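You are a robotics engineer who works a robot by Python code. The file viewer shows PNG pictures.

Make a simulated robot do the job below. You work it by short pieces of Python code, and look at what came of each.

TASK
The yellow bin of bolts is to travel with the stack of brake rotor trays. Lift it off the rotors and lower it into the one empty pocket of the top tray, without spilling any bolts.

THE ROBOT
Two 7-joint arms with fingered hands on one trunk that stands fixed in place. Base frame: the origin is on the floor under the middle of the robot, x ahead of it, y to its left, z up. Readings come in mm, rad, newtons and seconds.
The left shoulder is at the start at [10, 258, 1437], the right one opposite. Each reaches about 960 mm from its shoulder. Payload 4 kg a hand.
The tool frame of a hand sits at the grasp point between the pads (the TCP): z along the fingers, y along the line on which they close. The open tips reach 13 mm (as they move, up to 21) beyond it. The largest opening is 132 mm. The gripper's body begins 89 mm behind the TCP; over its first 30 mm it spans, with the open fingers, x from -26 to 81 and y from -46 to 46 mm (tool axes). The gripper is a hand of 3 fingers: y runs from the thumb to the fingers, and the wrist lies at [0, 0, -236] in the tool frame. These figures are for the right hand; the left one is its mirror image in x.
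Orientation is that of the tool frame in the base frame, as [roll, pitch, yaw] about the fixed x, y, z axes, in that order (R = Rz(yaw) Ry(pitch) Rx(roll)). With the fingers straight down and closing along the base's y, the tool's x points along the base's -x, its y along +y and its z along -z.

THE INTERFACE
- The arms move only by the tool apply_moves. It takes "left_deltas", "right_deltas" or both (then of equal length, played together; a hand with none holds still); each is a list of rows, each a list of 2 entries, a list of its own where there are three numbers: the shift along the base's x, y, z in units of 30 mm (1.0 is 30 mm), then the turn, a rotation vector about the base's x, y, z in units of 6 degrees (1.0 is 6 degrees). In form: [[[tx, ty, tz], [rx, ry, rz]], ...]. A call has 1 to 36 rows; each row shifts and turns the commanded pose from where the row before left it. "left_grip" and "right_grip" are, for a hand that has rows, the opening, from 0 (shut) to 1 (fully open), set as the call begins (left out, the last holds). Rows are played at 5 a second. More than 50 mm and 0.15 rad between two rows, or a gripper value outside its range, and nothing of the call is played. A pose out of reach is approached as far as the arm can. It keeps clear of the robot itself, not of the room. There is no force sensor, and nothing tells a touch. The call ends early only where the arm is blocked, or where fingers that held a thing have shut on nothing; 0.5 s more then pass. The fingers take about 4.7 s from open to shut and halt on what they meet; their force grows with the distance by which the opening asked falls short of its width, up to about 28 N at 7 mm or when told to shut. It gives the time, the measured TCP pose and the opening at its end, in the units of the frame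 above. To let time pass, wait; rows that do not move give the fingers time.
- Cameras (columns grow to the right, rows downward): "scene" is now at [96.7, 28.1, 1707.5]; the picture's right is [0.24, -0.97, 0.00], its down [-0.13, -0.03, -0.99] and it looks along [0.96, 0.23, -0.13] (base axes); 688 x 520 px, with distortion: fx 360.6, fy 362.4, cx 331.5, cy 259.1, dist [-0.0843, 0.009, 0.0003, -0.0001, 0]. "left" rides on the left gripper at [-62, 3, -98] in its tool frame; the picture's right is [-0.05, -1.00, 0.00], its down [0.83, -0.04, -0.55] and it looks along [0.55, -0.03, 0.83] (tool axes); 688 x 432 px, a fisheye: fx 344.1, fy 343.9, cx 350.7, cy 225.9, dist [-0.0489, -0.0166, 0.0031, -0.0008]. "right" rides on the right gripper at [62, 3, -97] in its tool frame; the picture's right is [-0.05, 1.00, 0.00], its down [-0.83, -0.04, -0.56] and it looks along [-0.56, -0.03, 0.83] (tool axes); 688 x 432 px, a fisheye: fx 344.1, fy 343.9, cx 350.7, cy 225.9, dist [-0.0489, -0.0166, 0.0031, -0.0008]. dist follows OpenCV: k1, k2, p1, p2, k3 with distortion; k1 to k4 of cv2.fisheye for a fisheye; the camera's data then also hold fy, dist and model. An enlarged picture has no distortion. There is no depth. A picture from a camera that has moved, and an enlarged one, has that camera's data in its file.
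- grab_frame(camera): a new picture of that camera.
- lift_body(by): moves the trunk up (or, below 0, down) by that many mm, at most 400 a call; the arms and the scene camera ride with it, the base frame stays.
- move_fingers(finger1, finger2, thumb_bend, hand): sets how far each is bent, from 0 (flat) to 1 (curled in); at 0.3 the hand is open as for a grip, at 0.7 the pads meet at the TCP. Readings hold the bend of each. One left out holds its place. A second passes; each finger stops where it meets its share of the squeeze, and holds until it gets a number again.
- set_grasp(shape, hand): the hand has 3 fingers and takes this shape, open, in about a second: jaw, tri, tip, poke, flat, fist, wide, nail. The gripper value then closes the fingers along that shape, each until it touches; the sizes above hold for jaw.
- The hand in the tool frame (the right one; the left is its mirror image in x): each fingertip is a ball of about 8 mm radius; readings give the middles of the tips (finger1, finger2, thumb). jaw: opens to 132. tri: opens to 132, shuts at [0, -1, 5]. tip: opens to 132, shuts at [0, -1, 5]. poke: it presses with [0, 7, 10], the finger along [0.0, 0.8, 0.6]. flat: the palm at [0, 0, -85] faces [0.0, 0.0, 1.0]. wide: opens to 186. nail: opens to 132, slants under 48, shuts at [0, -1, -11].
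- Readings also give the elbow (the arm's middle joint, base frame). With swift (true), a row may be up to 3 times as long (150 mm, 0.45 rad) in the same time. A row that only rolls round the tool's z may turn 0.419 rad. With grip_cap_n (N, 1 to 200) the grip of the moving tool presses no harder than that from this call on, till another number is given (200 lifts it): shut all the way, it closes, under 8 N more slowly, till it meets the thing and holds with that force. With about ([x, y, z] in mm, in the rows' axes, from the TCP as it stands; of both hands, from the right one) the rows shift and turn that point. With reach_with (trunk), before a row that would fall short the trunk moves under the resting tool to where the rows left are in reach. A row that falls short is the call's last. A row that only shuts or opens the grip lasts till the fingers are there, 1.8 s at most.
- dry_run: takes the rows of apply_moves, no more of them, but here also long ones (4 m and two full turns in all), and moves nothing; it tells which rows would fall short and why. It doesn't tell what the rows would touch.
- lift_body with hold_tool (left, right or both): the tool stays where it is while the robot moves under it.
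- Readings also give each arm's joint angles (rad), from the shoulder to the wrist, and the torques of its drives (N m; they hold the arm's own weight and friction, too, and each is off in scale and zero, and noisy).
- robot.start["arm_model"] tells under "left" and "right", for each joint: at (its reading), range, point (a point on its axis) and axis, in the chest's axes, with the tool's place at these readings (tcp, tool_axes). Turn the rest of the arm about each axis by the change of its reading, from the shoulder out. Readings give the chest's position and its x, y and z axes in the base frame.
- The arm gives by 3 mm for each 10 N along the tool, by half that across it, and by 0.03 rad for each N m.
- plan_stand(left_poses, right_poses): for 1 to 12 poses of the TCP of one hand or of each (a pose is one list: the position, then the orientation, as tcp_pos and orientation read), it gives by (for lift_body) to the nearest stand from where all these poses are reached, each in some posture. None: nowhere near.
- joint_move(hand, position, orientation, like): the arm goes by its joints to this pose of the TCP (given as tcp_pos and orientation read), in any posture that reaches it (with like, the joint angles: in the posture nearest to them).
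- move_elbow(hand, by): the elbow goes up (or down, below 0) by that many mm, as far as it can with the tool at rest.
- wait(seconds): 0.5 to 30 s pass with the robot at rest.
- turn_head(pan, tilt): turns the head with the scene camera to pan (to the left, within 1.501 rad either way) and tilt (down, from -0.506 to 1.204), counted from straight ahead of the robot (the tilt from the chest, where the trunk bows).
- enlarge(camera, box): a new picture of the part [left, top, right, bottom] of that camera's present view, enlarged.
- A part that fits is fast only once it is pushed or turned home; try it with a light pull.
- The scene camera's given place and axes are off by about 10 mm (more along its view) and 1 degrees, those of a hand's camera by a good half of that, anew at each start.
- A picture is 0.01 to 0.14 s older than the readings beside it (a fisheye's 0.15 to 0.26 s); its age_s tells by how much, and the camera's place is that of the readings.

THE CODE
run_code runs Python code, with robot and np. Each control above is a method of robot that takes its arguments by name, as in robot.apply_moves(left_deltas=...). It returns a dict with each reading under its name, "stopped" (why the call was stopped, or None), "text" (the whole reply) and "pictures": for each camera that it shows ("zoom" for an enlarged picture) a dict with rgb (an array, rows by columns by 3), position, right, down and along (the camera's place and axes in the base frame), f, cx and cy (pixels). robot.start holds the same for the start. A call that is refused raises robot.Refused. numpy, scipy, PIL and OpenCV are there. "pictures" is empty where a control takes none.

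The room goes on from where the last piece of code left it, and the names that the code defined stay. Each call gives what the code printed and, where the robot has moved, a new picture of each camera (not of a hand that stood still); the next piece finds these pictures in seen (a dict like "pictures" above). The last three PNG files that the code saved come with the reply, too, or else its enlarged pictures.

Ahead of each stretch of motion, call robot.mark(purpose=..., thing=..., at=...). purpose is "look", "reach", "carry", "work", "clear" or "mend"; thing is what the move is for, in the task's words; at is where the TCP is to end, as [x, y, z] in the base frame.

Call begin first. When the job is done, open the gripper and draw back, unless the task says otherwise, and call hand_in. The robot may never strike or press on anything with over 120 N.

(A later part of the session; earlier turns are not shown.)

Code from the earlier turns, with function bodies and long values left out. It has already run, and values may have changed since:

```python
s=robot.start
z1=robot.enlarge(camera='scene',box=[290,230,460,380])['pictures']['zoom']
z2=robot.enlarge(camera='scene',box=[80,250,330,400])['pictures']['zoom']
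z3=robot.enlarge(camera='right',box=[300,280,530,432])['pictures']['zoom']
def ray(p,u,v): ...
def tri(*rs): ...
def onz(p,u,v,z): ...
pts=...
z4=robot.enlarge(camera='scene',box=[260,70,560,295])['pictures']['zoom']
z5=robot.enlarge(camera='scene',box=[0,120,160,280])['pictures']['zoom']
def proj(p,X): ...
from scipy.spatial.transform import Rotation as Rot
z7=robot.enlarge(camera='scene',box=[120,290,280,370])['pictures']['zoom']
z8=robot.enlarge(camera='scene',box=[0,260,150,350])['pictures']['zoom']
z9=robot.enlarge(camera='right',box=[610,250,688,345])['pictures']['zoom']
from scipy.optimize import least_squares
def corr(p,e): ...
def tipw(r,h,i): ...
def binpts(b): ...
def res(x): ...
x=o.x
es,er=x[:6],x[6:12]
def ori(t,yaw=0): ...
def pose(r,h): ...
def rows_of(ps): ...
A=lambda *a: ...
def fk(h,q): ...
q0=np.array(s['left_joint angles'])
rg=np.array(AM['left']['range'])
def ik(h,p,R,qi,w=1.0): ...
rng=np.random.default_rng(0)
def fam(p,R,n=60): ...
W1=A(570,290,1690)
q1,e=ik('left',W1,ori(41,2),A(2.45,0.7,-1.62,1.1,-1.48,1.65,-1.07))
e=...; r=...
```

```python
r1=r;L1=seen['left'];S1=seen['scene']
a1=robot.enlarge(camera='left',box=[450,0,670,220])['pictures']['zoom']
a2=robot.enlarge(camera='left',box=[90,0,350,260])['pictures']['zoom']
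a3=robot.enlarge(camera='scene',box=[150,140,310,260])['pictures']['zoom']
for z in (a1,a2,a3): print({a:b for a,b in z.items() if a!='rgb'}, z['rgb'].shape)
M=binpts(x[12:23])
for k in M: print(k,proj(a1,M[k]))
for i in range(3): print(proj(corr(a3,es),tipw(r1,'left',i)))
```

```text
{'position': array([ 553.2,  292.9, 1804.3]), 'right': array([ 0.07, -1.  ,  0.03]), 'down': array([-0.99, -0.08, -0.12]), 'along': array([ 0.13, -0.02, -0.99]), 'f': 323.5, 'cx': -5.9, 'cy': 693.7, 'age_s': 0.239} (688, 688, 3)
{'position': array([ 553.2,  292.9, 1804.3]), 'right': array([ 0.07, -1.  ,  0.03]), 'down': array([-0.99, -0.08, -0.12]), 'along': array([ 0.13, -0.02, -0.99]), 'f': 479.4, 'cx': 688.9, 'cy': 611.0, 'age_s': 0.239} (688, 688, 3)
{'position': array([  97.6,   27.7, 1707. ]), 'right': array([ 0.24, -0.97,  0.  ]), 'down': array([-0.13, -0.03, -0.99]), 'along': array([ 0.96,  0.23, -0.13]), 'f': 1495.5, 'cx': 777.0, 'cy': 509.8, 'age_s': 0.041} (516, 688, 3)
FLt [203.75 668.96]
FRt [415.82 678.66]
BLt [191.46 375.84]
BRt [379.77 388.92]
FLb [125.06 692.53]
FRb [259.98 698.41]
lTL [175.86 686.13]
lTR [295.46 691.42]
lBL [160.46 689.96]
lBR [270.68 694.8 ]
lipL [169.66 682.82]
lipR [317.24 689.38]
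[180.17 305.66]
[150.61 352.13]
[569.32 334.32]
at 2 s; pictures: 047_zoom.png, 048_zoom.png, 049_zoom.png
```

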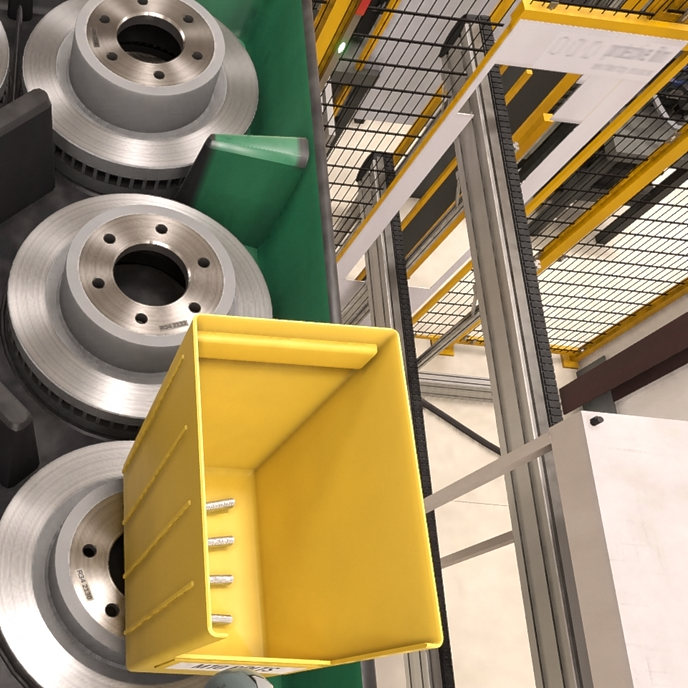

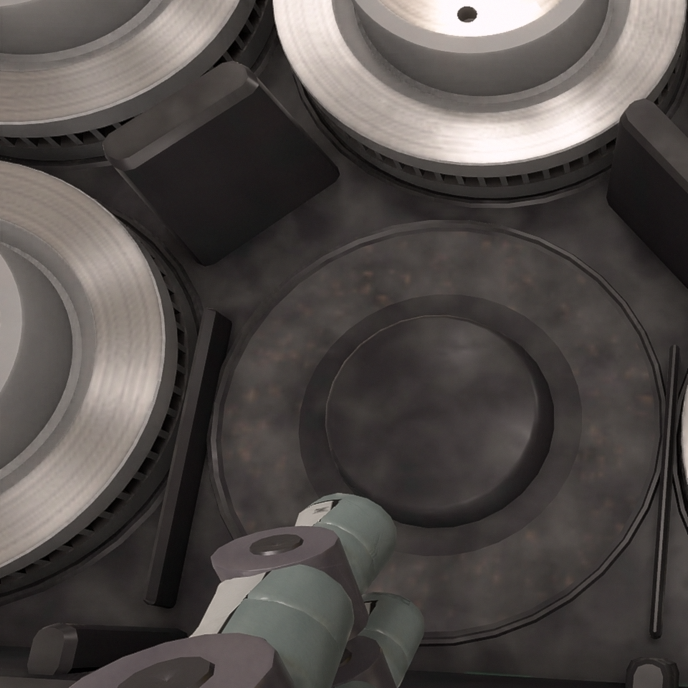

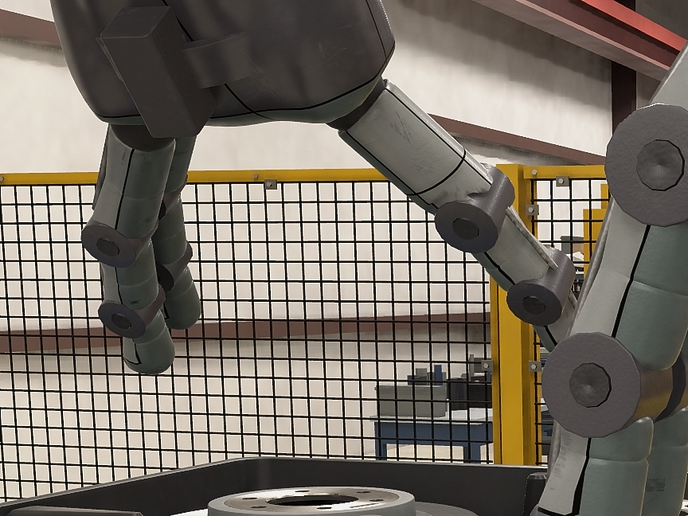

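```python
obsL={'FLt':(209,638),'FRt':(443,645),'BLt':(193,314),'BRt':(397,330),'FLb':(126,671),'lipL':(224,661),'lipR':(330,665)}
def circ(p,uvs,c,z,rad,sig=2.5):
    th=np.linspace(0,2*np.pi,721);X=np.c_[c[0]+rad*np.cos(th),c[1]+rad*np.sin(th),np.full_like(th,z)]-p['position']
    d=X@p['along'];U=np.c_[p['cx']+p['f']*(X@p['right'])/d,p['cy']+p['f']*(X@p['down'])/d]
    out=[]
    for uv in uvs:
        i=np.argmin(np.linalg.norm(U[:-1]-uv,axis=1));t=U[i+1]-U[i];t/=np.linalg.norm(t);w=uv-U[i];out.append((t[0]*w[1]-t[1]*w[0])/sig)
    return out
def res2(x):
    r=list(res(x[:25]));es=x[:6];el=x[25:31];b=x[12:23];pc=x[31:33];zb,rb,zf,rf=x[33:37]
    r+=list(el/np.array([3.5,3.5,5,.35,.35,.35]))
    M=binpts(b);c1=corr(a1,el);c2=corr(a2,el);c7=corr(z7,es)
    for k,uv in obsL.items(): r+=list((proj(c1,M[k])-uv)/1.5)
    for i,uv in ((0,(181,310)),(1,(152,353))): r+=list((proj(corr(a3,es),tipw(r1,'left',i))-uv)/6)
    r+=circ(c2,[(327,420),(430,316),(535,410),(440,512),(360,345),(505,345)],pc,zb,rb,3)
    r+=circ(c7,[(135,280),(200,229),(350,203),(472,238),(400,283),(300,305)],pc,zb,rb,4)
    r+=circ(c2,[(217,430),(450,224),(663,420),(440,640)],pc,zf,rf,3)
    r+=circ(c7,[(350,179),(654,250),(100,221)],pc,zf,rf,3)
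    return np.array(r)
o=least_squares(res2,np.r_[x,np.zeros(6),700,455,1465,80,1450,170],diff_step=None,x_scale='jac');x2=o.x
sd=np.sqrt(np.diag(np.linalg.inv(o.jac.T@o.jac)))
print(o.cost,x2[:6],x2[6:12],x2[25:31],x2[12:23],sd[12:23],x2[23:25],x2[31:],sd[31:],sep='\n');print(o.fun)
```

```text
473.25097153617673
[ 3.86  2.96 13.37 -0.73 -0.51 -0.37]
[-2.47 -0.11 -0.12 -0.13  0.31 -0.15]
[-6.38  9.66 10.94 -0.53  0.21  1.01]
[ 721.68   95.4  1492.19    2.63  137.42  224.87  115.77  100.37   32.56
   55.8    66.47]
[4.48 1.64 2.36 0.25 1.23 2.49 1.23 1.18 0.93 0.99 0.99]
[696.07 809.06]
[ 721.65  485.82 1450.69   76.41 1436.67  169.35]
[4.95 4.15 3.18 1.06 3.73 2.39]
[  0.64   0.49   1.34  -1.21  -0.85  -0.62  -0.7   -0.03  -0.02  -0.38
   0.9   -0.42   1.69   0.77  -2.06  -1.01  -2.08   1.39   1.37  -1.02
   2.11   0.45  -1.52   0.28  -2.35   0.29   1.04   0.73  -1.12   0.01
   0.98  -1.38  -0.01   0.62  -1.    -0.78   0.49  -0.17   0.23  -0.34
   0.48   0.19   0.04   0.27   0.28  -0.17  -0.25  -0.25   0.03   0.16
  -0.16   0.33   0.44  -2.6    0.95   1.56   1.55  -1.89  -0.13   1.91
   0.54   0.22   0.67  -0.26  -0.92   0.36  -0.91   0.26   1.11   0.32
  -0.47   0.39  -0.3    0.52  -1.82   2.76   2.19  -1.52   0.61   2.88
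   8.94   1.79  -0.63   0.04   4.07   2.34  -2.11  -1.62   5.61   2.23
 -25.36  -1.25   6.46  -2.07   0.21  -0.21   0.04   0.38   0.46   0.04
  -1.27   0.39   0.39  -1.5    0.07  -0.41  -0.09   1.4   -0.16   0.04
  -0.6   -0.55  -0.32  -0.34   0.22   1.07   0.32]
at 2 s; pictures: none, as the robot has not moved
```

```python
a4=robot.enlarge(camera='left',box=[475,120,665,220])['pictures']['zoom']
a5=robot.enlarge(camera='left',box=[455,0,600,60])['pictures']['zoom']
for z in (a4,a5): print({a:b for a,b in z.items() if a!='rgb'}, z['rgb'].shape)
```

```text
{'position': array([ 553.2,  292.9, 1804.3]), 'right': array([ 0.07, -1.  ,  0.03]), 'down': array([-0.99, -0.08, -0.12]), 'along': array([ 0.13, -0.02, -0.99]), 'f': 566.2, 'cx': -215.6, 'cy': 501.2, 'age_s': 0.239} (688, 688, 3)
{'position': array([ 553.2,  292.9, 1804.3]), 'right': array([ 0.07, -1.  ,  0.03]), 'down': array([-0.99, -0.08, -0.12]), 'along': array([ 0.13, -0.02, -0.99]), 'f': 722.0, 'cx': -252.1, 'cy': 970.2, 'age_s': 0.239} (688, 688, 3)
at 2 s; pictures: 050_zoom.png, 051_zoom.png
```

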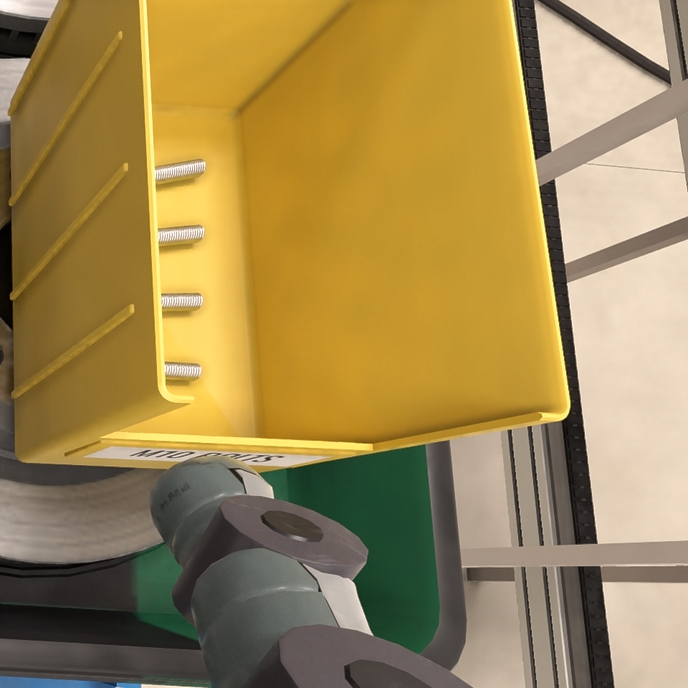

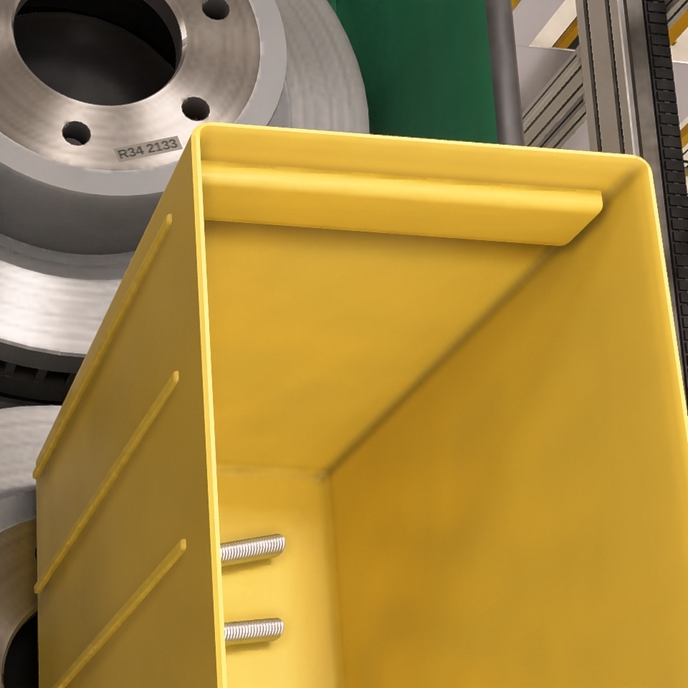

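```python
def binpts2(b,tp):
    cx,cy,z0,yaw,W,L,H,lw,l1,l2,lip=b
    R=Rot.from_euler('z',yaw,degrees=True).as_matrix();c=np.array([cx,cy,z0])
    fx=lambda h:-L/2+tp[0]*(1-h/H);wy=lambda h:W/2-tp[1]*(1-h/H)
    m={'FLt':(-L/2,W/2,H),'FRt':(-L/2,-W/2,H),'BLt':(L/2,W/2,H),'BRt':(L/2,-W/2,H),'FLb':(fx(0),wy(0)-1,1),'FRb':(fx(0),-wy(0)+1,1),
    'lTL':(fx(l2)-1.5,lw/2,l2),'lTR':(fx(l2)-1.5,-lw/2,l2),'lBL':(fx(l1)-1.5,lw/2,l1),'lBR':(fx(l1)-1.5,-lw/2,l1),'lipL':(fx(lip),tp[2],lip),'lipR':(fx(lip),-tp[2],lip)}
    return {k:c+R@np.array(v) for k,v in m.items()}
obsL=[(a4,'FLt',(160,402)),(a4,'FRt',(570,419)),(a4,'lipL',(104,441)),(a4,'lipR',(372,449)),(a4,'FLb',(15,463)),(a5,'BLt',(192,123)),(a5,'BRt',(650,157))]
def res3(x):
    es,er,b,rc,el,pc=x[:6],x[6:12],x[12:23],x[23:25],x[25:31],x[31:33];zb,rb,zf,rf=x[33:37]
    sh=np.array([3.5,3.5,5,.35,.35,.35])
    r=list(es/np.array([6,6,10,.6,.6,.6]))+list(er/sh)+list(el/sh)
    M=binpts2(b,x[37:40]);c1,c3=corr(z1,es),corr(z3,er)
    for k,(a,c) in pts.items(): r+=list((proj(c1,M[k])-a)/2)+list((proj(c3,M[k])-c)/2)
    X=[rc[0],rc[1],b[2]]
    r+=list((proj(corr(z8,es),X)-(302,231))/3)+list((proj(corr(z9,er),X)-(559,92))/2)
    for z,rr,h,i,uv,sg in ((z4,s,'right',0,(62,442),10),(z4,s,'right',1,(88,432),10),(z4,s,'right',2,(585,458),10),(z5,s,'left',2,(380,422),10),(z5,s,'left',0,(30,402),10),(a3,r1,'left',0,(181,310),6),(a3,r1,'left',1,(152,353),6)):
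        r+=list((proj(corr(z,es),tipw(rr,h,i))-uv)/sg)
    for z,k,uv in obsL: r+=list((proj(corr(z,el),M[k])-uv)/2.5)
    c2=corr(a2,el);c7=corr(z7,es)
    r+=circ(c2,[(327,420),(430,316),(535,410),(440,512),(360,345),(505,345)],pc,zb,rb,3)
    r+=circ(c7,[(135,280),(200,229),(350,203),(472,238),(400,283),(300,305)],pc,zb,rb,4)
    r+=circ(c2,[(217,430),(450,224),(663,420),(440,640)],pc,zf,rf,3)
    r+=circ(c7,[(350,179),(654,250),(100,221)],pc,zf,rf,3)
    return np.array(r)
o=least_squares(res3,np.r_[x2,4,2,60],x_scale='jac');x3=o.x
sd=np.sqrt(np.diag(np.linalg.inv(o.jac.T@o.jac)))
print(o.cost,x3[:6],x3[6:12],x3[25:31],x3[12:23],sd[12:23],x3[23:25],x3[31:],sd[31:],sep='\n');print(o.fun)
es,er,el=x3[:6],x3[6:12],x3[25:31]
print('bolts',[onz(corr(a4,el),*uv,x3[14]+9) for uv in ((205,167),(203,233),(202,301),(201,371))])
print('bolts',[onz(corr(z3,er),*uv,x3[14]+10) for uv in ((197,381),(280,371),(200,345),(287,339),(202,310),(294,308))])
print('front rib top',tri(ray(corr(L1,el),321,275),ray(corr(z7,es),425,341)))
print('corner rib R top left end',tri(ray(corr(a2,el),640,108),ray(corr(z2,es),577,156)))
print('corner rib L top right end',tri(ray(corr(a2,el),240,75),ray(corr(z7,es),322,57)))
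print('corner rib L top left end',tri(ray(corr(a2,el),118,150),ray(corr(z7,es),145,74)))
print('corner rib R right end',tri(ray(corr(a1,el),20,420),ray(corr(z2,es),622,176)))
```

```text
15.379068021973227
[ 1.63  4.11  9.09 -0.63 -0.11 -0.32]
[-1.61  1.42 -3.69 -0.2   0.02  0.19]
[-2.1   0.87 11.78 -0.06 -0.1   0.17]
[ 738.92   94.67 1483.4     2.15  146.93  230.31  122.65  104.52   34.59
   58.93   67.6 ]
[4.57 1.66 2.39 0.23 1.39 2.52 1.36 1.12 0.83 0.96 1.  ]
[722.8  840.92]
[ 733.78  491.35 1446.02   78.25 1432.19  172.65    1.73    2.66   61.52]
[5.   4.1  3.15 1.07 3.66 2.39 1.39 0.58 0.65]
[ 0.27  0.69  0.91 -1.06 -0.19 -0.53 -0.46  0.41 -0.74 -0.58  0.06  0.54
 -0.6   0.25  2.36 -0.17 -0.28  0.49 -0.54 -0.66 -0.04 -0.06 -0.13  0.25
 -0.31 -0.14  0.63  0.04  0.04 -0.21 -0.88 -0.08 -0.56  0.29 -0.77 -0.42
  0.5  -0.53 -0.84  0.22 -0.23 -0.08  0.23 -0.19  0.18 -0.28  0.57  0.29
  0.26  0.32  0.04 -0.09 -0.42 -0.02 -0.    0.37  0.05  0.54  0.92 -0.69
 -0.42  0.04  1.02  0.25  0.74  0.19  0.11  0.4   0.18  0.25 -0.53  0.09
 -0.65  0.04  0.37 -0.1   0.42  0.21  0.33  0.44  0.03 -0.08 -0.07  0.46
  0.05  0.16  0.01  0.35 -1.14 -1.   -0.18  0.23  0.81  0.34 -0.05  0.67
  0.03 -0.59 -0.01  0.24 -0.92  0.31  0.35 -1.2   0.47 -0.29 -0.08  0.79
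 -0.32  0.03 -0.84  0.02  0.17 -0.31  0.16  0.56  0.33]
bolts [array([ 807.93,   55.5 , 1492.4 ]), array([ 765.93,   57.55, 1492.4 ]), array([ 724.07,   58.97, 1492.4 ]), array([ 682.35,   60.38, 1492.4 ])]
bolts [array([ 806.38,   56.62, 1493.4 ]), array([ 797.01,  112.46, 1493.4 ]), array([ 762.34,   59.06, 1493.4 ]), array([ 758.7,  115.1, 1493.4]), array([ 723.26,   60.65, 1493.4 ]), array([ 724.49,  117.6 , 1493.4 ])]
front rib top (array([ 546.91,  310.22, 1492.56]), [1.4, 1.4])
corner rib R top left end (array([ 951.94,  351.17, 1492.58]), [1.4, 1.4])
corner rib L top right end (array([ 946.89,  631.02, 1494.22]), [0.7, 0.7])
corner rib L top left end (array([ 881.78,  709.41, 1491.02]), [2.9, 2.9])
corner rib R right end (array([ 878.9 ,  282.37, 1494.41]), [0.1, 0.1])
at 2 s; pictures: none, as the robot has not moved
```

```python
qc=np.array(r1['left_joint angles']);PG=A(700,94,1650);RG=ori(44,2.2)
def evalB(qb,qa=qc,n=13):
    F=[fk('left',qa+(qb-qa)*u) for u in np.linspace(0,1,n)]
    T=np.array([f[0] for f in F]);a,b=T[0],T[-1];d=b-a
    t=np.clip((T-a)@d/(d@d),0,1);dev=np.linalg.norm(T-a-np.outer(t,d),axis=1).max()
    sink=min(a[2],b[2])-T[:,2].min()
    ln=np.linalg.norm(np.diff(T,axis=0),axis=1).sum()+np.linalg.norm(PG-b)
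    rot=sum((F[i+1][1]*F[i][1].inv()).magnitude() for i in range(n-1))+(RG*F[-1][1].inv()).magnitude()
    tips=np.array([f[0]+f[1].apply([0,sy*85,13]) for f in F for sy in (-1,1)])
    clr=np.hypot(np.maximum(0,490-tips[:,0]),np.maximum(0,tips[:,2]-1510)).min()
    return dev,sink,ln,rot,clr,F[-1]
from scipy.optimize import minimize
def cost(qb):
    dev,sink,ln,rot,clr,_=evalB(qb)
    return ln+150*rot+0.3*max(0,dev-140)**2+0.5*max(0,sink-20)**2+0.3*max(0,100-clr)**2
res_=[]
for j2max,j1min in ((1.25,1.0),(1.1,1.2),(0.9,1.3),(0.6,1.3)):
    bd=[(j1min,2.6),(0,j2max),(-2.2,1),(0.5,2.3),(-2.7,2.7),(0.3,1.85),(-2.8,2.8)]
    o=minimize(cost,A(1.5,j2max,-0.6,1.9,-1.8,1.5,-1.2),bounds=bd,method='SLSQP',options=dict(maxiter=80))
    e=evalB(o.x);print(o.x,np.round(e[:5],1),e[5][0],e[5][1].as_matrix()[:,2],e[5][1].as_matrix()[:,1],e[5][2][3],e[5][2][5]);res_.append(o.x)
```

```text
[ 1.    1.25  0.15  2.11 -1.73  1.79 -1.07] [114.8   8.5 806.5   0.9 105.8] [ 391.53  366.62 1596.32] [ 0.86 -0.07 -0.51] [ 0.06  1.   -0.04] [ 112.6   581.86 1407.79] [ 188.45  384.24 1716.04]
[ 1.2   1.1   0.13  2.04 -1.66  1.85 -1.07] [141.7  23.3 847.5   1.2 130.8] [ 366.59  341.02 1650.47] [ 0.87 -0.26 -0.42] [ 0.22  0.96 -0.14] [ 160.81  562.66 1411.65] [ 161.15  402.93 1749.71]
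[ 1.3   0.9   0.27  1.92 -1.99  1.85 -1.37] [142.   19.9 916.2   1.6 165.8] [ 391.96  406.65 1738.46] [ 0.97 -0.18 -0.15] [ 0.17  0.98 -0.06] [ 214.54  529.39 1411.55] [ 162.12  449.47 1773.5 ]
[ 1.3   0.6   0.52  1.96 -2.28  1.85 -1.66] [141.3   6.6 962.3   1.9 171.6] [ 399.67  447.23 1768.27] [ 0.99 -0.15  0.08] [ 0.15  0.99 -0.03] [ 278.33  462.71 1390.75] [ 166.62  481.59 1748.43]
at 2 s; pictures: none, as the robot has not moved
```

```python
qb=A(1.12,1.17,0.12,2.03,-1.78,1.76,-1.1)
e=evalB(qb);print(np.round(e[:5],1))
for u in np.linspace(0,1,9):
    p,R,J=fk('left',qc+(qb-qc)*u);print(round(u,2),p,R.as_matrix()[:,2],J[3],J[5])
qg,err=ik('left',PG,RG,A(2.1,0.18,-1.4,0.7,-1.8,1.5,-1.07));print(qg,err,np.round(evalB(qg,qb)[:5],1))
for u in np.linspace(0,1,9):
    p,R,J=fk('left',qb+(qg-qb)*u);print(round(u,2),p,R.as_matrix()[:,2],J[3],J[5])
for t in (40,42,44,46,48,50):
    print(t,[robot.plan_stand(left_poses=[[float(v) for v in list(p)+list(ori(t,2).as_euler('xyz'))]])['text'] for p in (A(742,95,1592),A(738,95,1622),A(735,491,1615),A(737,491,1555))])
```

```text
[121.2  23.9 822.3   1.1 116.8]
0.0 [ 566.1   287.55 1691.77] [ 0.65  0.03 -0.76] [ 102.13  427.5  1718.08] [ 411.89  281.23 1870.83]
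0.12 [ 516.72  372.92 1703.36] [ 0.68  0.07 -0.73] [  52.43  477.33 1694.66] [ 356.87  356.62 1876.76]
0.25 [ 471.22  436.42 1695.34] [ 0.69  0.08 -0.72] [  14.07  520.15 1655.2 ] [ 307.06  417.21 1864.36]
0.38 [ 436.5   476.41 1674.71] [ 0.71  0.07 -0.7 ] [  -8.17  554.57 1604.64] [ 267.58  460.13 1839.29]
0.5 [ 415.53  493.01 1650.17] [ 0.74  0.04 -0.67] [ -11.47  579.45 1549.3 ] [ 240.41  483.76 1808.7 ]
0.62 [ 407.17  487.83 1630.07] [ 0.77 -0.   -0.63] [   4.61  593.97 1496.05] [ 224.06  487.94 1779.6 ]
0.75 [ 406.96  463.63 1620.82] [ 0.82 -0.04 -0.58] [  38.11  597.64 1451.5 ] [ 214.18  473.99 1757.26]
0.88 [ 408.35  423.89 1625.75] [ 0.86 -0.09 -0.5 ] [  84.9   590.32 1421.21] [ 204.7   444.55 1744.01]
1.0 [ 404.13  372.49 1644.76] [ 0.91 -0.13 -0.4 ] [ 139.18  572.26 1408.95] [ 189.46  403.38 1738.83]
[ 2.15  0.2  -1.4   0.7  -1.81  1.52 -1.05] 0.00018587385324146942 [ 34.2  27.5 435.7   1.   75.3]
0.0 [ 404.13  372.49 1644.76] [ 0.91 -0.13 -0.4 ] [ 139.18  572.26 1408.95] [ 189.46  403.38 1738.83]
0.12 [ 458.76  350.09 1644.56] [ 0.85 -0.26 -0.45] [ 181.98  551.26 1412.52] [ 257.38  412.47 1751.52]
0.25 [ 512.06  311.26 1641.69] [ 0.78 -0.36 -0.51] [ 221.84  524.71 1426.33] [ 327.37  397.14 1761.69]
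0.38 [ 559.83  260.53 1636.44] [ 0.71 -0.42 -0.57] [ 256.13  493.25 1449.27] [ 392.31  359.34 1770.83]
0.5 [ 599.9   205.36 1629.1 ] [ 0.65 -0.42 -0.63] [ 282.65  457.72 1479.56] [ 446.71  305.09 1779.01]
0.62 [ 632.57  154.54 1621.31] [ 0.61 -0.37 -0.7 ] [ 299.84  419.01 1514.94] [ 487.88  242.88 1786.07]
0.75 [ 659.7   116.14 1617.24] [ 0.61 -0.28 -0.74] [ 306.87  378.1  1552.89] [ 515.77  181.61 1792.98]
0.88 [ 682.66   95.55 1623.93] [ 0.64 -0.14 -0.76] [ 303.66  335.96 1590.84] [ 531.61  128.53 1802.76]
1.0 [ 700.   94. 1650.] [ 0.69  0.03 -0.72] [ 290.8   293.51 1626.41] [ 535.87   87.71 1820.02]
40 ['by: None', 'by: None', 'by: None', 'by: 0.0']
42 ['by: 0.0', 'by: None', 'by: None', 'by: 0.0']
44 ['by: 0.0', 'by: 0.0', 'by: None', 'by: 0.0']
46 ['by: 0.0', 'by: 0.0', 'by: None', 'by: 0.0']
48 ['by: 0.0', 'by: 0.0', 'by: 0.0', 'by: 0.0']
50 ['by: 0.0', 'by: 0.0', 'by: 0.0', 'by: 0.0']
at 2 s; pictures: scene
```

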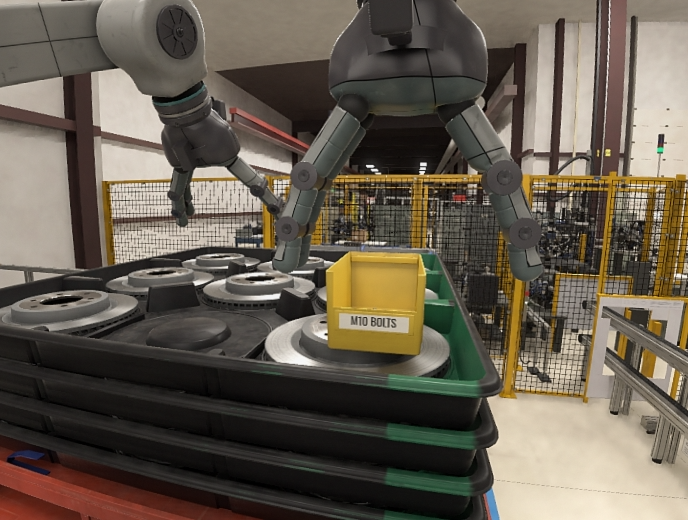

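```python
pB,RB,_=fk('left',qb);pB=pB+A(3,2,-2)
robot.mark(purpose='reach',thing='yellow bin of bolts',at=pB.tolist())
try:
    r=robot.joint_move(hand='left',position=pB.tolist(),orientation=RB.as_euler('xyz').tolist(),like=qb.tolist())
    print(r['text'])
except robot.Refused as e: print('refused',e)
```

```text
time: 7.1
left_tcp_pos: [406.4, 375.0, 1642.1]
left_orientation: [-2.888, 1.145, -3.006]
left_gripper_width: 131.7
left_shape: jaw
left_bend: [0.3, 0.3, 0.3]
left_fingertips: [[-12.4, 74.1, 4.8], [11.6, 74.5, 4.9], [0.3, -75.4, 3.9]]
left_joint angles: [0.866, 2.466, -0.106, 2.358, 2.208, -0.613, 2.14]
left_joint torques: [-0.12, 5.75, 4.59, -7.4, -0.94, 0.62, 0.03]
left_elbow: [-168.1, 473.0, 1633.6]
right_tcp_pos: [337.2, 40.4, 1670.4]
right_orientation: [-3.14, -0.003, 3.14]
right_gripper_width: 131.8
right_shape: jaw
right_bend: [0.3, 0.3, 0.3]
right_fingertips: [[12.0, 74.1, 4.9], [-11.2, 74.4, 4.8], [0.2, -75.4, 4.2]]
right_joint angles: [2.583, 0.11, -1.496, 1.204, 2.529, -2.011, -0.204]
right_joint torques: [12.35, 4.48, 2.98, -6.54, -0.78, -0.01, -0.16]
right_elbow: [192.2, -261.5, 1726.4]
trunk travel left (down, up): [-462.0, 0.0]
chest position: [-28.9, 1.3, 1435.7]
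chest axes: [[1.0, 0.0, -0.0007], [0.0, 1.0, -0.0014], [0.0007, 0.0014, 1.0]]
head pan, tilt: [0.239, 0.133]
at 7 s; pictures: scene, left
```

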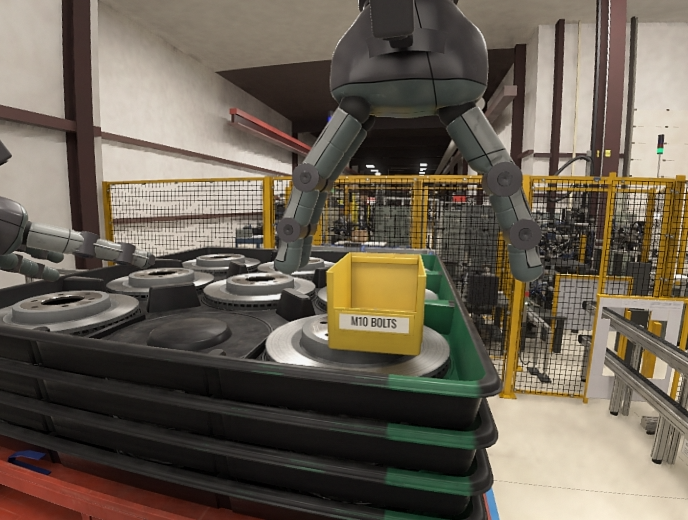

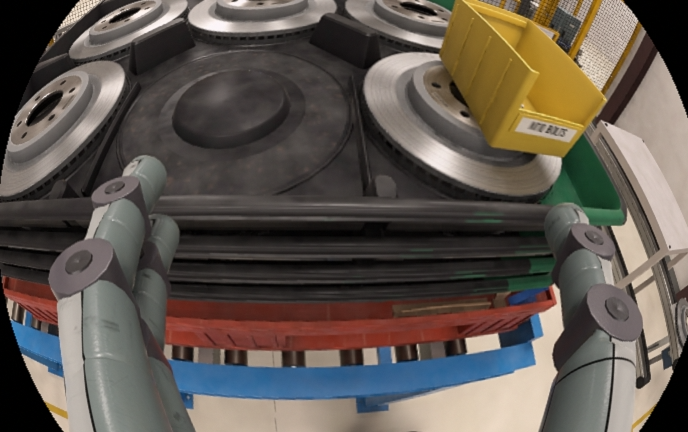

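```python
r2=r;L2=seen['left'];qc=np.array(r2['left_joint angles'])
b1=robot.enlarge(camera='left',box=[430,0,620,165])['pictures']['zoom']
b2=robot.enlarge(camera='left',box=[110,40,360,200])['pictures']['zoom']
from scipy.spatial.transform import Slerp
def line(a,b,n):
    sl=Slerp([0,1],Rot.concatenate([a[1],b[1]]));return [(a[0]+(b[0]-a[0])*u,sl(u)) for u in np.linspace(0,1,n+1)[1:]]
cur=pose(r2,'left');RG=ori(45,2.2)
tail=[(A(742,95,1592),RG),(A(738,95,1622),RG),(A(730,400,1615),RG),(A(737,491,1555),RG)]
def tryp(ps):
    rl=rows_of(ps);rr=[[[0,-1.5 if i<4 else 0,0],[0,0,0]] for i in range(len(rl))]
    return robot.dry_run(left_deltas=rl,right_deltas=rr)
d=tryp([cur]+line(cur,(A(690,94,1660),RG),16)+tail);print(d['text'],d.keys())
for via in (A(430,450,1600),A(450,520,1620),A(400,400,1540),A(560,420,1620),A(430,280,1600)):
    v=(via,ori(70,0))
    print(via,tryp([cur]+line(cur,v,8)+line(v,(A(690,94,1660),RG),16)+tail)['text'].split('\n')[0])
```

```text
every row is in reach
left fingertips at the last pose, as now bent (base frame): [[746.0, 564.0, 1560.0], [730.0, 564.0, 1543.0], [743.0, 415.0, 1553.0]]
right fingertips at the last pose, as now bent (base frame): [[324.0, -67.0, 1668.0], [348.0, -67.0, 1668.0], [336.0, -216.0, 1669.0]] dict_keys(['stopped', 'text', 'every row is in reach', 'left fingertips at the last pose, as now bent (base frame)', 'right fingertips at the last pose, as now bent (base frame)', 'pictures'])
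[ 430.  450. 1600.] every row is in reach
[ 450.  520. 1620.] every row is in reach
[ 400.  400. 1540.] left hand would fall short: row 4, 5, 6, 7, 8, 9, 10, 11, 22, 23, 24, 25, 26, 27 (row 4: joint 2, 4 at its end (1 is at the shoulder); short by 6.0 mm and 0.017 rad; another posture of the arm reaches the last pose; with reach_with the robot looks for a place from which the rows are in reach)
[ 560.  420. 1620.] every row is in reach
[ 430.  280. 1600.] left hand would fall short: row 5, 6, 7, 8, 9, 21, 22, 23, 24, 25, 26, 27 (row 5: joint 2, 4 at its end (1 is at the shoulder); short by 7.0 mm and 0.017 rad; another posture of the arm reaches the last pose; with reach_with the robot looks for a place from which the rows are in reach)
at 7 s; pictures: scene, 079_zoom.png, 080_zoom.png
```

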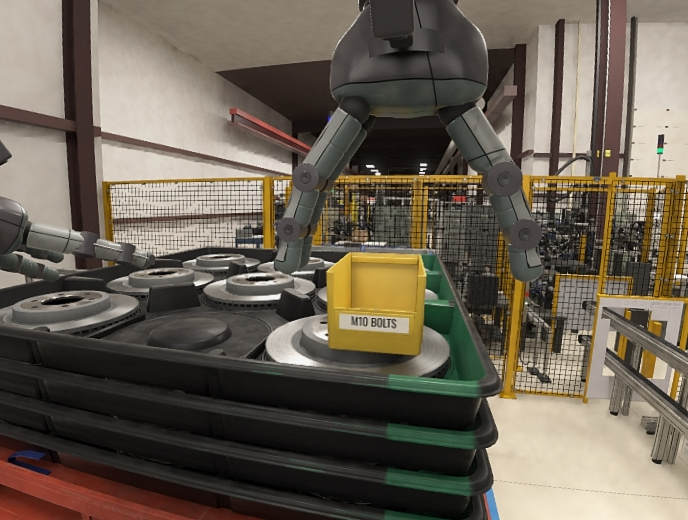

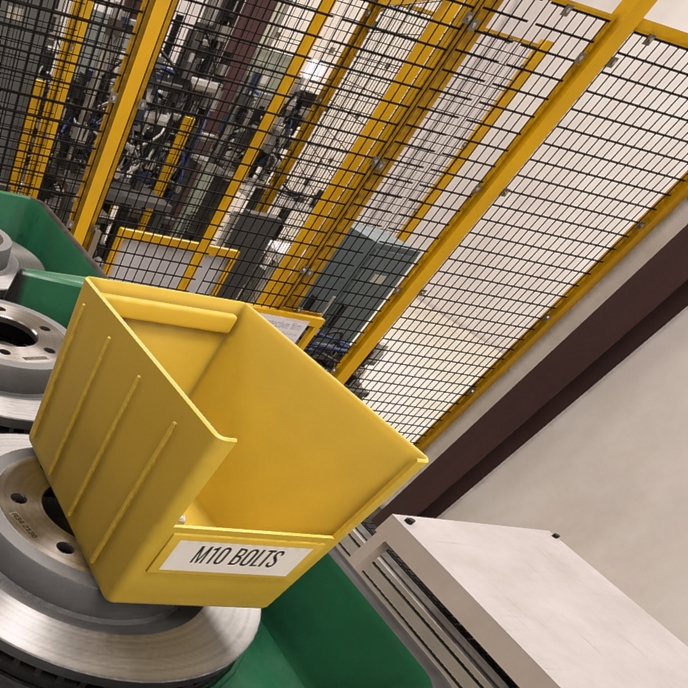

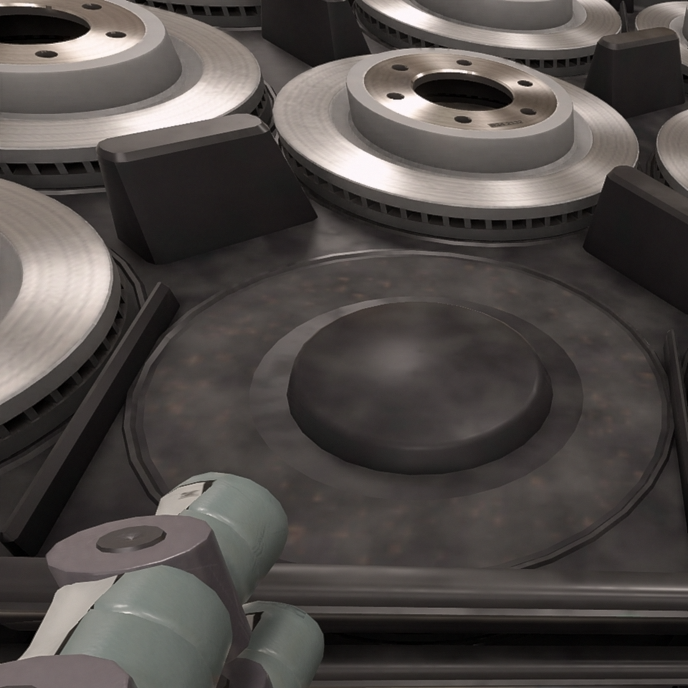

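```python
obsL+=[(b1,k,uv) for k,uv in {'FLt':(219,440),'FRt':(429,459),'BLt':(88,276),'BRt':(247,304),'FLb':(106,601),'FRb':(264,607),'lTL':(181,540),'lTR':(316,549),'lBL':(160,570),'lBR':(286,576)}.items()]
def res4(x):
    c=corr(b2,x[25:31]);pc=x[31:33];zb,rb,zf,rf=x[33:37]
    return np.r_[res3(x),circ(c,[(131,420),(400,253),(671,410)],pc,zf,rf,3),circ(c,[(290,385),(420,301),(540,380),(420,448)],pc,zb,rb,3)]
o=least_squares(res4,x3,x_scale='jac');x4=o.x
sd=np.sqrt(np.diag(np.linalg.inv(o.jac.T@o.jac)))
print(o.cost,x4[:6],x4[6:12],x4[25:31],x4[12:23],sd[12:23],x4[31:],sd[31:],sep='\n');print(o.fun[-60:])
from scipy.interpolate import CubicSpline
def smooth(a,vias,b,n):
    Pp=np.array([a[0]]+list(vias)+[b[0]]);t=np.r_[0,np.cumsum(np.linalg.norm(np.diff(Pp,axis=0),axis=1))];t/=t[-1]
    cs=CubicSpline(t,Pp,bc_type='natural');sl=Slerp([0,1],Rot.concatenate([a[1],b[1]]))
    us=np.linspace(0,1,n+1);us=np.clip(us*us*(3-2*us),0,1)
    return [(cs(u),sl(u)) for u in us]
ps=smooth(cur,[A(570,255,1668)],(A(700,94,1655),RG),18)
print(np.array([p[0] for p in ps]))
print(robot.dry_run(left_deltas=rows_of(ps+tail))['text'])
```

```text
30.342038905817198
[ 1.1   4.15  8.22 -0.62  0.06 -0.33]
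[-1.65  4.17 -2.81 -0.27 -0.05  0.31]
[-4.52 -5.9  11.69  0.26 -0.11  0.1 ]
[ 750.65   94.27 1479.17    1.98  149.47  235.28  125.15  106.48   35.5
   60.36   69.07]
[1.43 1.62 1.35 0.21 0.8  1.39 0.84 0.74 0.74 0.77 0.77]
[ 745.05  497.36 1441.89   79.97 1427.57  175.25    2.36    2.67   62.64]
[2.4  2.3  1.78 0.75 2.26 1.58 1.14 0.55 0.47]
[-0.03 -0.51  0.27  0.4  -1.31 -1.4  -0.12  0.3   0.57  0.08  0.    0.75
 -0.73  0.07  0.47 -0.42  2.09  0.96 -1.28 -0.89  0.05 -1.52  0.73  0.82
  1.52  0.78 -0.38  0.13 -0.87 -0.1  -1.07 -0.13 -0.41  0.06  0.15  0.33
 -1.39  0.15  0.58 -1.47  0.39 -0.43 -0.21  0.52 -0.35  0.05 -0.26  0.69
  0.04 -0.21  0.26  0.68  0.41 -1.02 -0.78  0.54  0.63 -0.43  0.41 -0.11]
[[ 406.4   375.   1642.1 ]
 [ 409.49  373.02 1642.74]
 [ 418.3   367.38 1644.55]
 [ 432.08  358.51 1647.37]
 [ 450.06  346.8  1650.97]
 [ 471.39  332.56 1655.06]
 [ 495.14  316.01 1659.27]
 [ 520.34  297.32 1663.15]
 [ 545.95  276.62 1666.23]
 [ 571.    254.04 1668.04]
 [ 594.66  229.94 1668.34]
 [ 616.55  205.15 1667.34]
 [ 636.46  180.67 1665.43]
 [ 654.2   157.51 1663.05]
 [ 669.53  136.69 1660.58]
 [ 682.17  119.12 1658.34]
 [ 691.76  105.64 1656.56]
 [ 697.86   97.03 1655.41]
 [ 700.     94.   1655.  ]]
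every row is in reach
left fingertips at the last pose, as now bent (base frame): [[747.0, 565.0, 1560.0], [730.0, 564.0, 1543.0], [743.0, 416.0, 1553.0]]
at 7 s; pictures: scene
```

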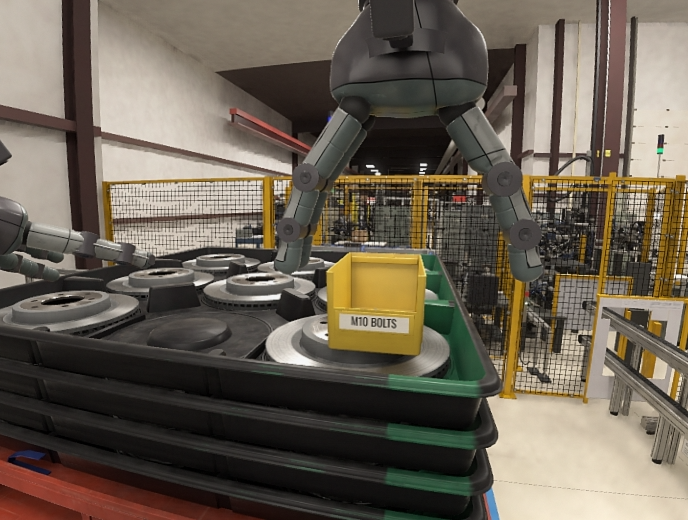

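```python
ok=None
for t in (44,45,46,47,48,50):
    RG=ori(t,2.0)
    tail=[(A(753,94,1590),RG),(A(746,94,1620),RG),(A(730,300,1618),RG),(A(738,470,1595),RG),(A(748,497,1568),RG),(A(748,497,1550),RG)]
    ps=smooth(cur,[A(570,255,1668)],(A(705,93,1652),RG),18)
    tx=robot.dry_run(left_deltas=rows_of(ps+tail))['text'].split('\n')[0];print(t,tx)
    if tx.startswith('every'): ok=t;break
if ok:
    robot.mark(purpose='reach',thing='yellow bin of bolts',at=[705,93,1652])
    r=robot.set_grasp(shape='wide',hand='left')
    r=robot.apply_moves(left_deltas=rows_of(ps));print(r['text'])
```

```text
44 every row is in reach
time: 14.9
left_tcp_pos: [706.9, 93.3, 1653.8]
left_orientation: [-3.135, 0.772, -3.099]
left_gripper_width: 185.2
left_shape: wide
left_bend: [0.03, 0.03, 0.0]
left_fingertips: [[-11.7, 101.5, -12.0], [11.9, 100.1, -12.4], [-0.3, -102.5, -15.9]]
left_joint angles: [1.998, 0.183, -1.22, 1.07, 1.121, -1.66, 2.409]
left_joint torques: [22.09, 1.43, 7.49, 0.46, -1.03, 0.32, 0.07]
left_elbow: [314.5, 290.0, 1584.8]
right_tcp_pos: [336.9, 40.1, 1670.9]
right_orientation: [-3.14, -0.003, 3.14]
right_gripper_width: 131.8
right_shape: jaw
right_bend: [0.3, 0.3, 0.3]
right_fingertips: [[12.0, 74.1, 4.9], [-11.2, 74.4, 4.8], [0.2, -75.4, 4.2]]
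right_joint angles: [2.587, 0.11, -1.494, 1.208, 2.532, -2.011, -0.197]
right_joint torques: [12.22, 4.62, 2.75, -6.69, -0.76, -0.01, -0.16]
right_elbow: [189.5, -265.5, 1727.5]
left joints allow a turn about the tool's z of: [5.411, -0.698]
trunk travel left (down, up): [-462.0, 0.0]
chest position: [-25.1, 1.4, 1436.0]
chest axes: [[1.0, 0.0, -0.0029], [0.0, 1.0, -0.0003], [0.0029, 0.0003, 1.0]]
head pan, tilt: [0.239, 0.133]
at 15 s; pictures: scene, left
```

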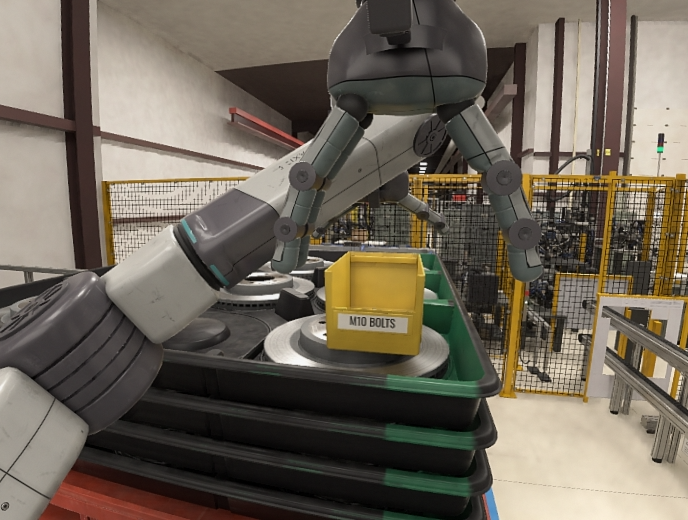

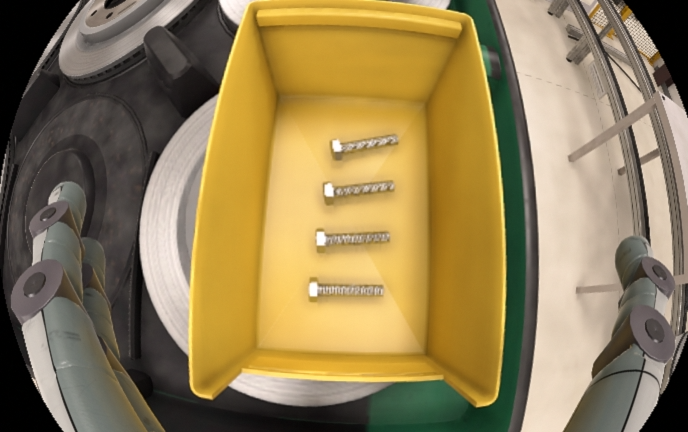

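```python
r3=r;L3=seen['left'];cmd=ps[-1]
c1=robot.enlarge(camera='left',box=[170,0,520,425])['pictures']['zoom']
M=binpts2(x4[12:23],x4[37:40])
for k in ('FLt','FRt','BLt','BRt','lipL','lipR'): print(k,proj(corr(c1,x4[25:31]),M[k]),proj(corr(L3,x4[25:31]),M[k]))
for i in range(3): print(proj(L3,tipw(r3,'left',i)),proj(corr(L3,x4[25:31]),tipw(r3,'left',i)),'|',proj(L1,tipw(r1,'left',i)),proj(corr(L1,x4[25:31]),tipw(r1,'left',i)))
c2=robot.enlarge(camera='scene',box=[290,170,470,370])['pictures']['zoom']
for i in range(3): print(proj(corr(c2,x4[:6]),tipw(r3,'left',i)))
for k in ('FLt','FRt','BLt','BRt'): print(k,proj(corr(c2,x4[:6]),M[k]))
```

```text
FLt [139.9  611.51] [196.57 392.67]
FRt [567.58 623.81] [499.83 400.48]
BLt [213.61  44.6 ] [253.27  -0.16]
BRt [538.48  68.06] [474.91  15.05]
lipL [223.33 563.78] [247.45 370.56]
lipR [479.62 572.14] [445.76 376.88]
[ 83.4  195.49] [ 70.94 211.3 ] | [156.55 178.89] [149.54 192.95]
[102.28 246.54] [ 93.35 265.79] | [168.47 231.36] [164.19 249.35]
[606.88 249.12] [630.74 266.23] | [538.62 225.49] [562.78 241.95]
[184.43 142.56]
[180.47 168.6 ]
[501.38 155.43]
FLt [199.61 259.43]
FRt [456.74 270.34]
BLt [261.21 211.36]
BRt [442.44 217.02]
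at 15 s; pictures: 094_zoom.png, 095_zoom.png
```

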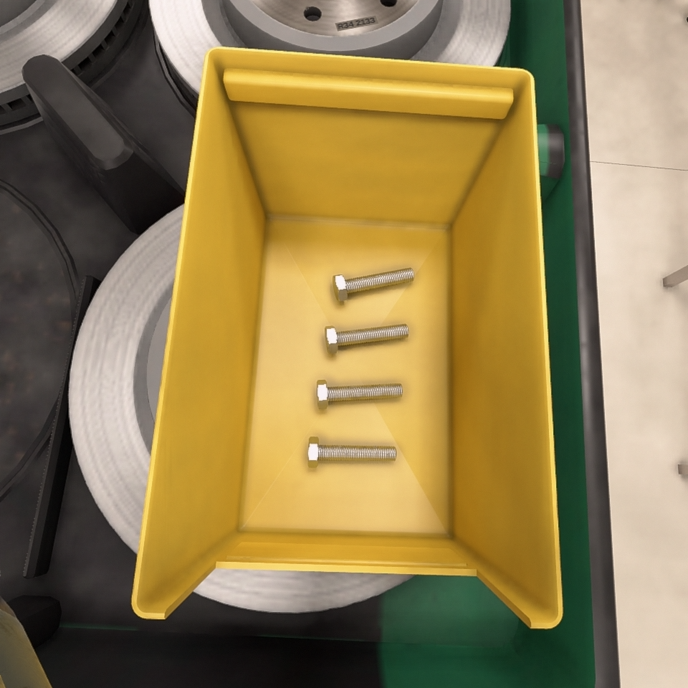

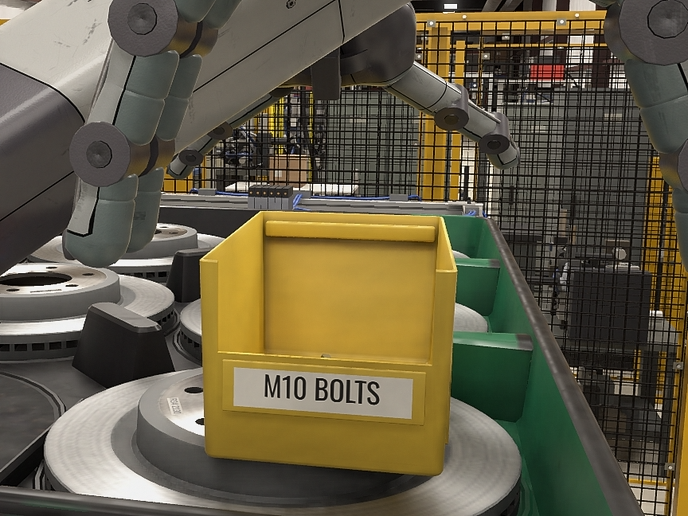

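```python
obsL+=[(c1,k,uv) for k,uv in {'FLt':(132,618),'FRt':(564,629),'BLt':(207,46),'BRt':(535,70),'lipL':(216,567),'lipR':(476,575)}.items()]
def res5(x):
    r=list(res4(x))
    for p,rr,uvs in ((L3,r3,[(67,201),(90,255),(634,257)]),(L1,r1,[(145,180),(160,236),(566,227)])):
        for i,uv in enumerate(uvs): r+=list((proj(corr(p,x[25:31]),tipw(rr,'left',i))-uv)/5)
    return np.array(r)
o=least_squares(res5,x4,x_scale='jac');x5=o.x
sd=np.sqrt(np.diag(np.linalg.inv(o.jac.T@o.jac)))
print(o.cost,x5[:6],x5[6:12],x5[25:31],x5[12:23],sd[12:23],x5[31:],sd[31:],sep='\n')
es,er,el=x5[:6],x5[6:12],x5[25:31]
zt=x5[14]+x5[18]
print([onz(corr(c1,el),*uv,zt) for uv in ((132,618),(564,629),(207,46),(535,70))])
print('bolts',[onz(corr(c1,el),*uv,x5[14]+10) for uv in ((368,283),(360,336),(352,393),(345,453))])
# side ribs: intersect with left wall plane
n=Rot.from_euler('z',x5[15],degrees=True).apply([0,1,0]);p0=A(x5[12],x5[13],0)+n*(x5[16]/2+1)
for uv in ((183,356),(185,427),(188,502),(191,584)):
    oo,d=ray(corr(a1,el),*uv);print('rib top',oo+d*((p0-oo)@n)/(d@n))
print('corner rib',tri(ray(corr(c1,el),112,160),ray(corr(z2,es),612,176)),tri(ray(corr(c1,el),42,62),ray(corr(z2,es),577,155)))
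print('front rib top',tri(ray(corr(L1,el),321,275),ray(corr(z7,es),425,341)))
```

```text
38.51946131719223
[ 0.53  4.17  8.8  -0.74  0.05 -0.29]
[-1.09  2.72 -1.93 -0.25 -0.04  0.3 ]
[-3.41 -2.49 14.06  0.42 -0.06  0.05]
[ 746.71   94.65 1478.97    1.98  148.46  233.76  124.73  105.89   35.35
   60.09   69.01]
[0.73 0.97 1.1  0.14 0.55 0.9  0.75 0.69 0.73 0.74 0.75]
[ 741.28  494.74 1441.94   79.5  1427.86  173.75    2.91    2.59   62.3 ]
[1.86 1.48 1.64 0.69 2.12 1.32 0.98 0.53 0.39]
[array([ 626.87,  164.47, 1603.7 ]), array([ 632.44,   16.54, 1603.7 ]), array([ 859.95,  173.5 , 1603.7 ]), array([ 865.17,   24.72, 1603.7 ])]
bolts [array([ 805.88,   89.62, 1488.97]), array([ 766.44,   92.37, 1488.97]), array([ 726.33,   94.77, 1488.97]), array([ 686.52,   96.23, 1488.97])]
rib top [ 841.83  173.21 1593.11]
rib top [ 784.49  171.23 1591.9 ]
rib top [ 726.46  169.22 1591.62]
rib top [ 667.26  167.18 1591.05]
corner rib (array([ 885.13,  288.87, 1488.94]), [3.9, 3.9]) (array([ 964.76,  354.95, 1487.56]), [1.0, 1.0])
front rib top (array([ 552.46,  312.41, 1489.14]), [0.5, 0.5])
at 15 s; pictures: none, as the robot has not moved
```

```python
RG=ori(44,2.0);G=A(756,95,1593.5)
cur=pose(r3,'left')
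ps=smooth(cur,[A(738,94.5,1625)],(G,RG),8)
tail=[(A(752,95,1622),RG),(A(730,300,1622),RG),(A(738,470,1600),RG),(A(748,495,1572),RG),(A(748,495,1553),RG)]
tx=robot.dry_run(left_deltas=rows_of(ps+tail))['text'];print(tx)
if tx.startswith('every'):
    robot.mark(purpose='reach',thing='yellow bin of bolts',at=G.tolist())
    r=robot.apply_moves(left_deltas=rows_of(ps));print(r['text'])
    robot.enlarge(camera='scene',box=[300,190,460,310]);robot.enlarge(camera='right',box=[330,350,510,432])
```

```text
every row is in reach
left fingertips at the last pose, as now bent (base frame): [[744.0, 595.0, 1569.0], [727.0, 595.0, 1553.0], [739.0, 392.0, 1563.0]]
time: 16.8
left_tcp_pos: [754.9, 94.0, 1592.7]
left_orientation: [3.139, 0.767, -3.11]
left_gripper_width: 185.2
left_shape: wide
left_bend: [0.03, 0.03, 0.0]
left_fingertips: [[-11.7, 101.5, -12.0], [11.9, 100.1, -12.4], [-0.3, -102.5, -15.9]]
left_joint angles: [1.92, 0.168, -1.285, 0.998, 1.096, -1.532, 2.379]
left_joint torques: [23.98, 1.48, 7.62, 0.7, -1.23, 0.44, 0.05]
left_elbow: [327.1, 286.9, 1560.7]
right_tcp_pos: [336.9, 40.3, 1670.9]
right_orientation: [-3.14, -0.003, 3.14]
right_gripper_width: 131.8
right_shape: jaw
right_bend: [0.3, 0.3, 0.3]
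right_fingertips: [[12.0, 74.1, 4.9], [-11.2, 74.4, 4.8], [0.2, -75.4, 4.2]]
right_joint angles: [2.588, 0.108, -1.492, 1.206, 2.532, -2.011, -0.197]
right_joint torques: [12.41, 4.47, 2.93, -6.17, -0.73, 0.01, -0.15]
right_elbow: [189.5, -265.5, 1727.5]
left joints allow a turn about the tool's z of: [5.411, -0.698]
trunk travel left (down, up): [-462.0, 0.0]
chest position: [-24.7, 1.5, 1435.5]
chest axes: [[1.0, 0.0, -0.0032], [0.0, 1.0, -0.0003], [0.0032, 0.0003, 1.0]]
head pan, tilt: [0.239, 0.133]
at 17 s; pictures: scene, left, 098_zoom.png, 099_zoom.png
```

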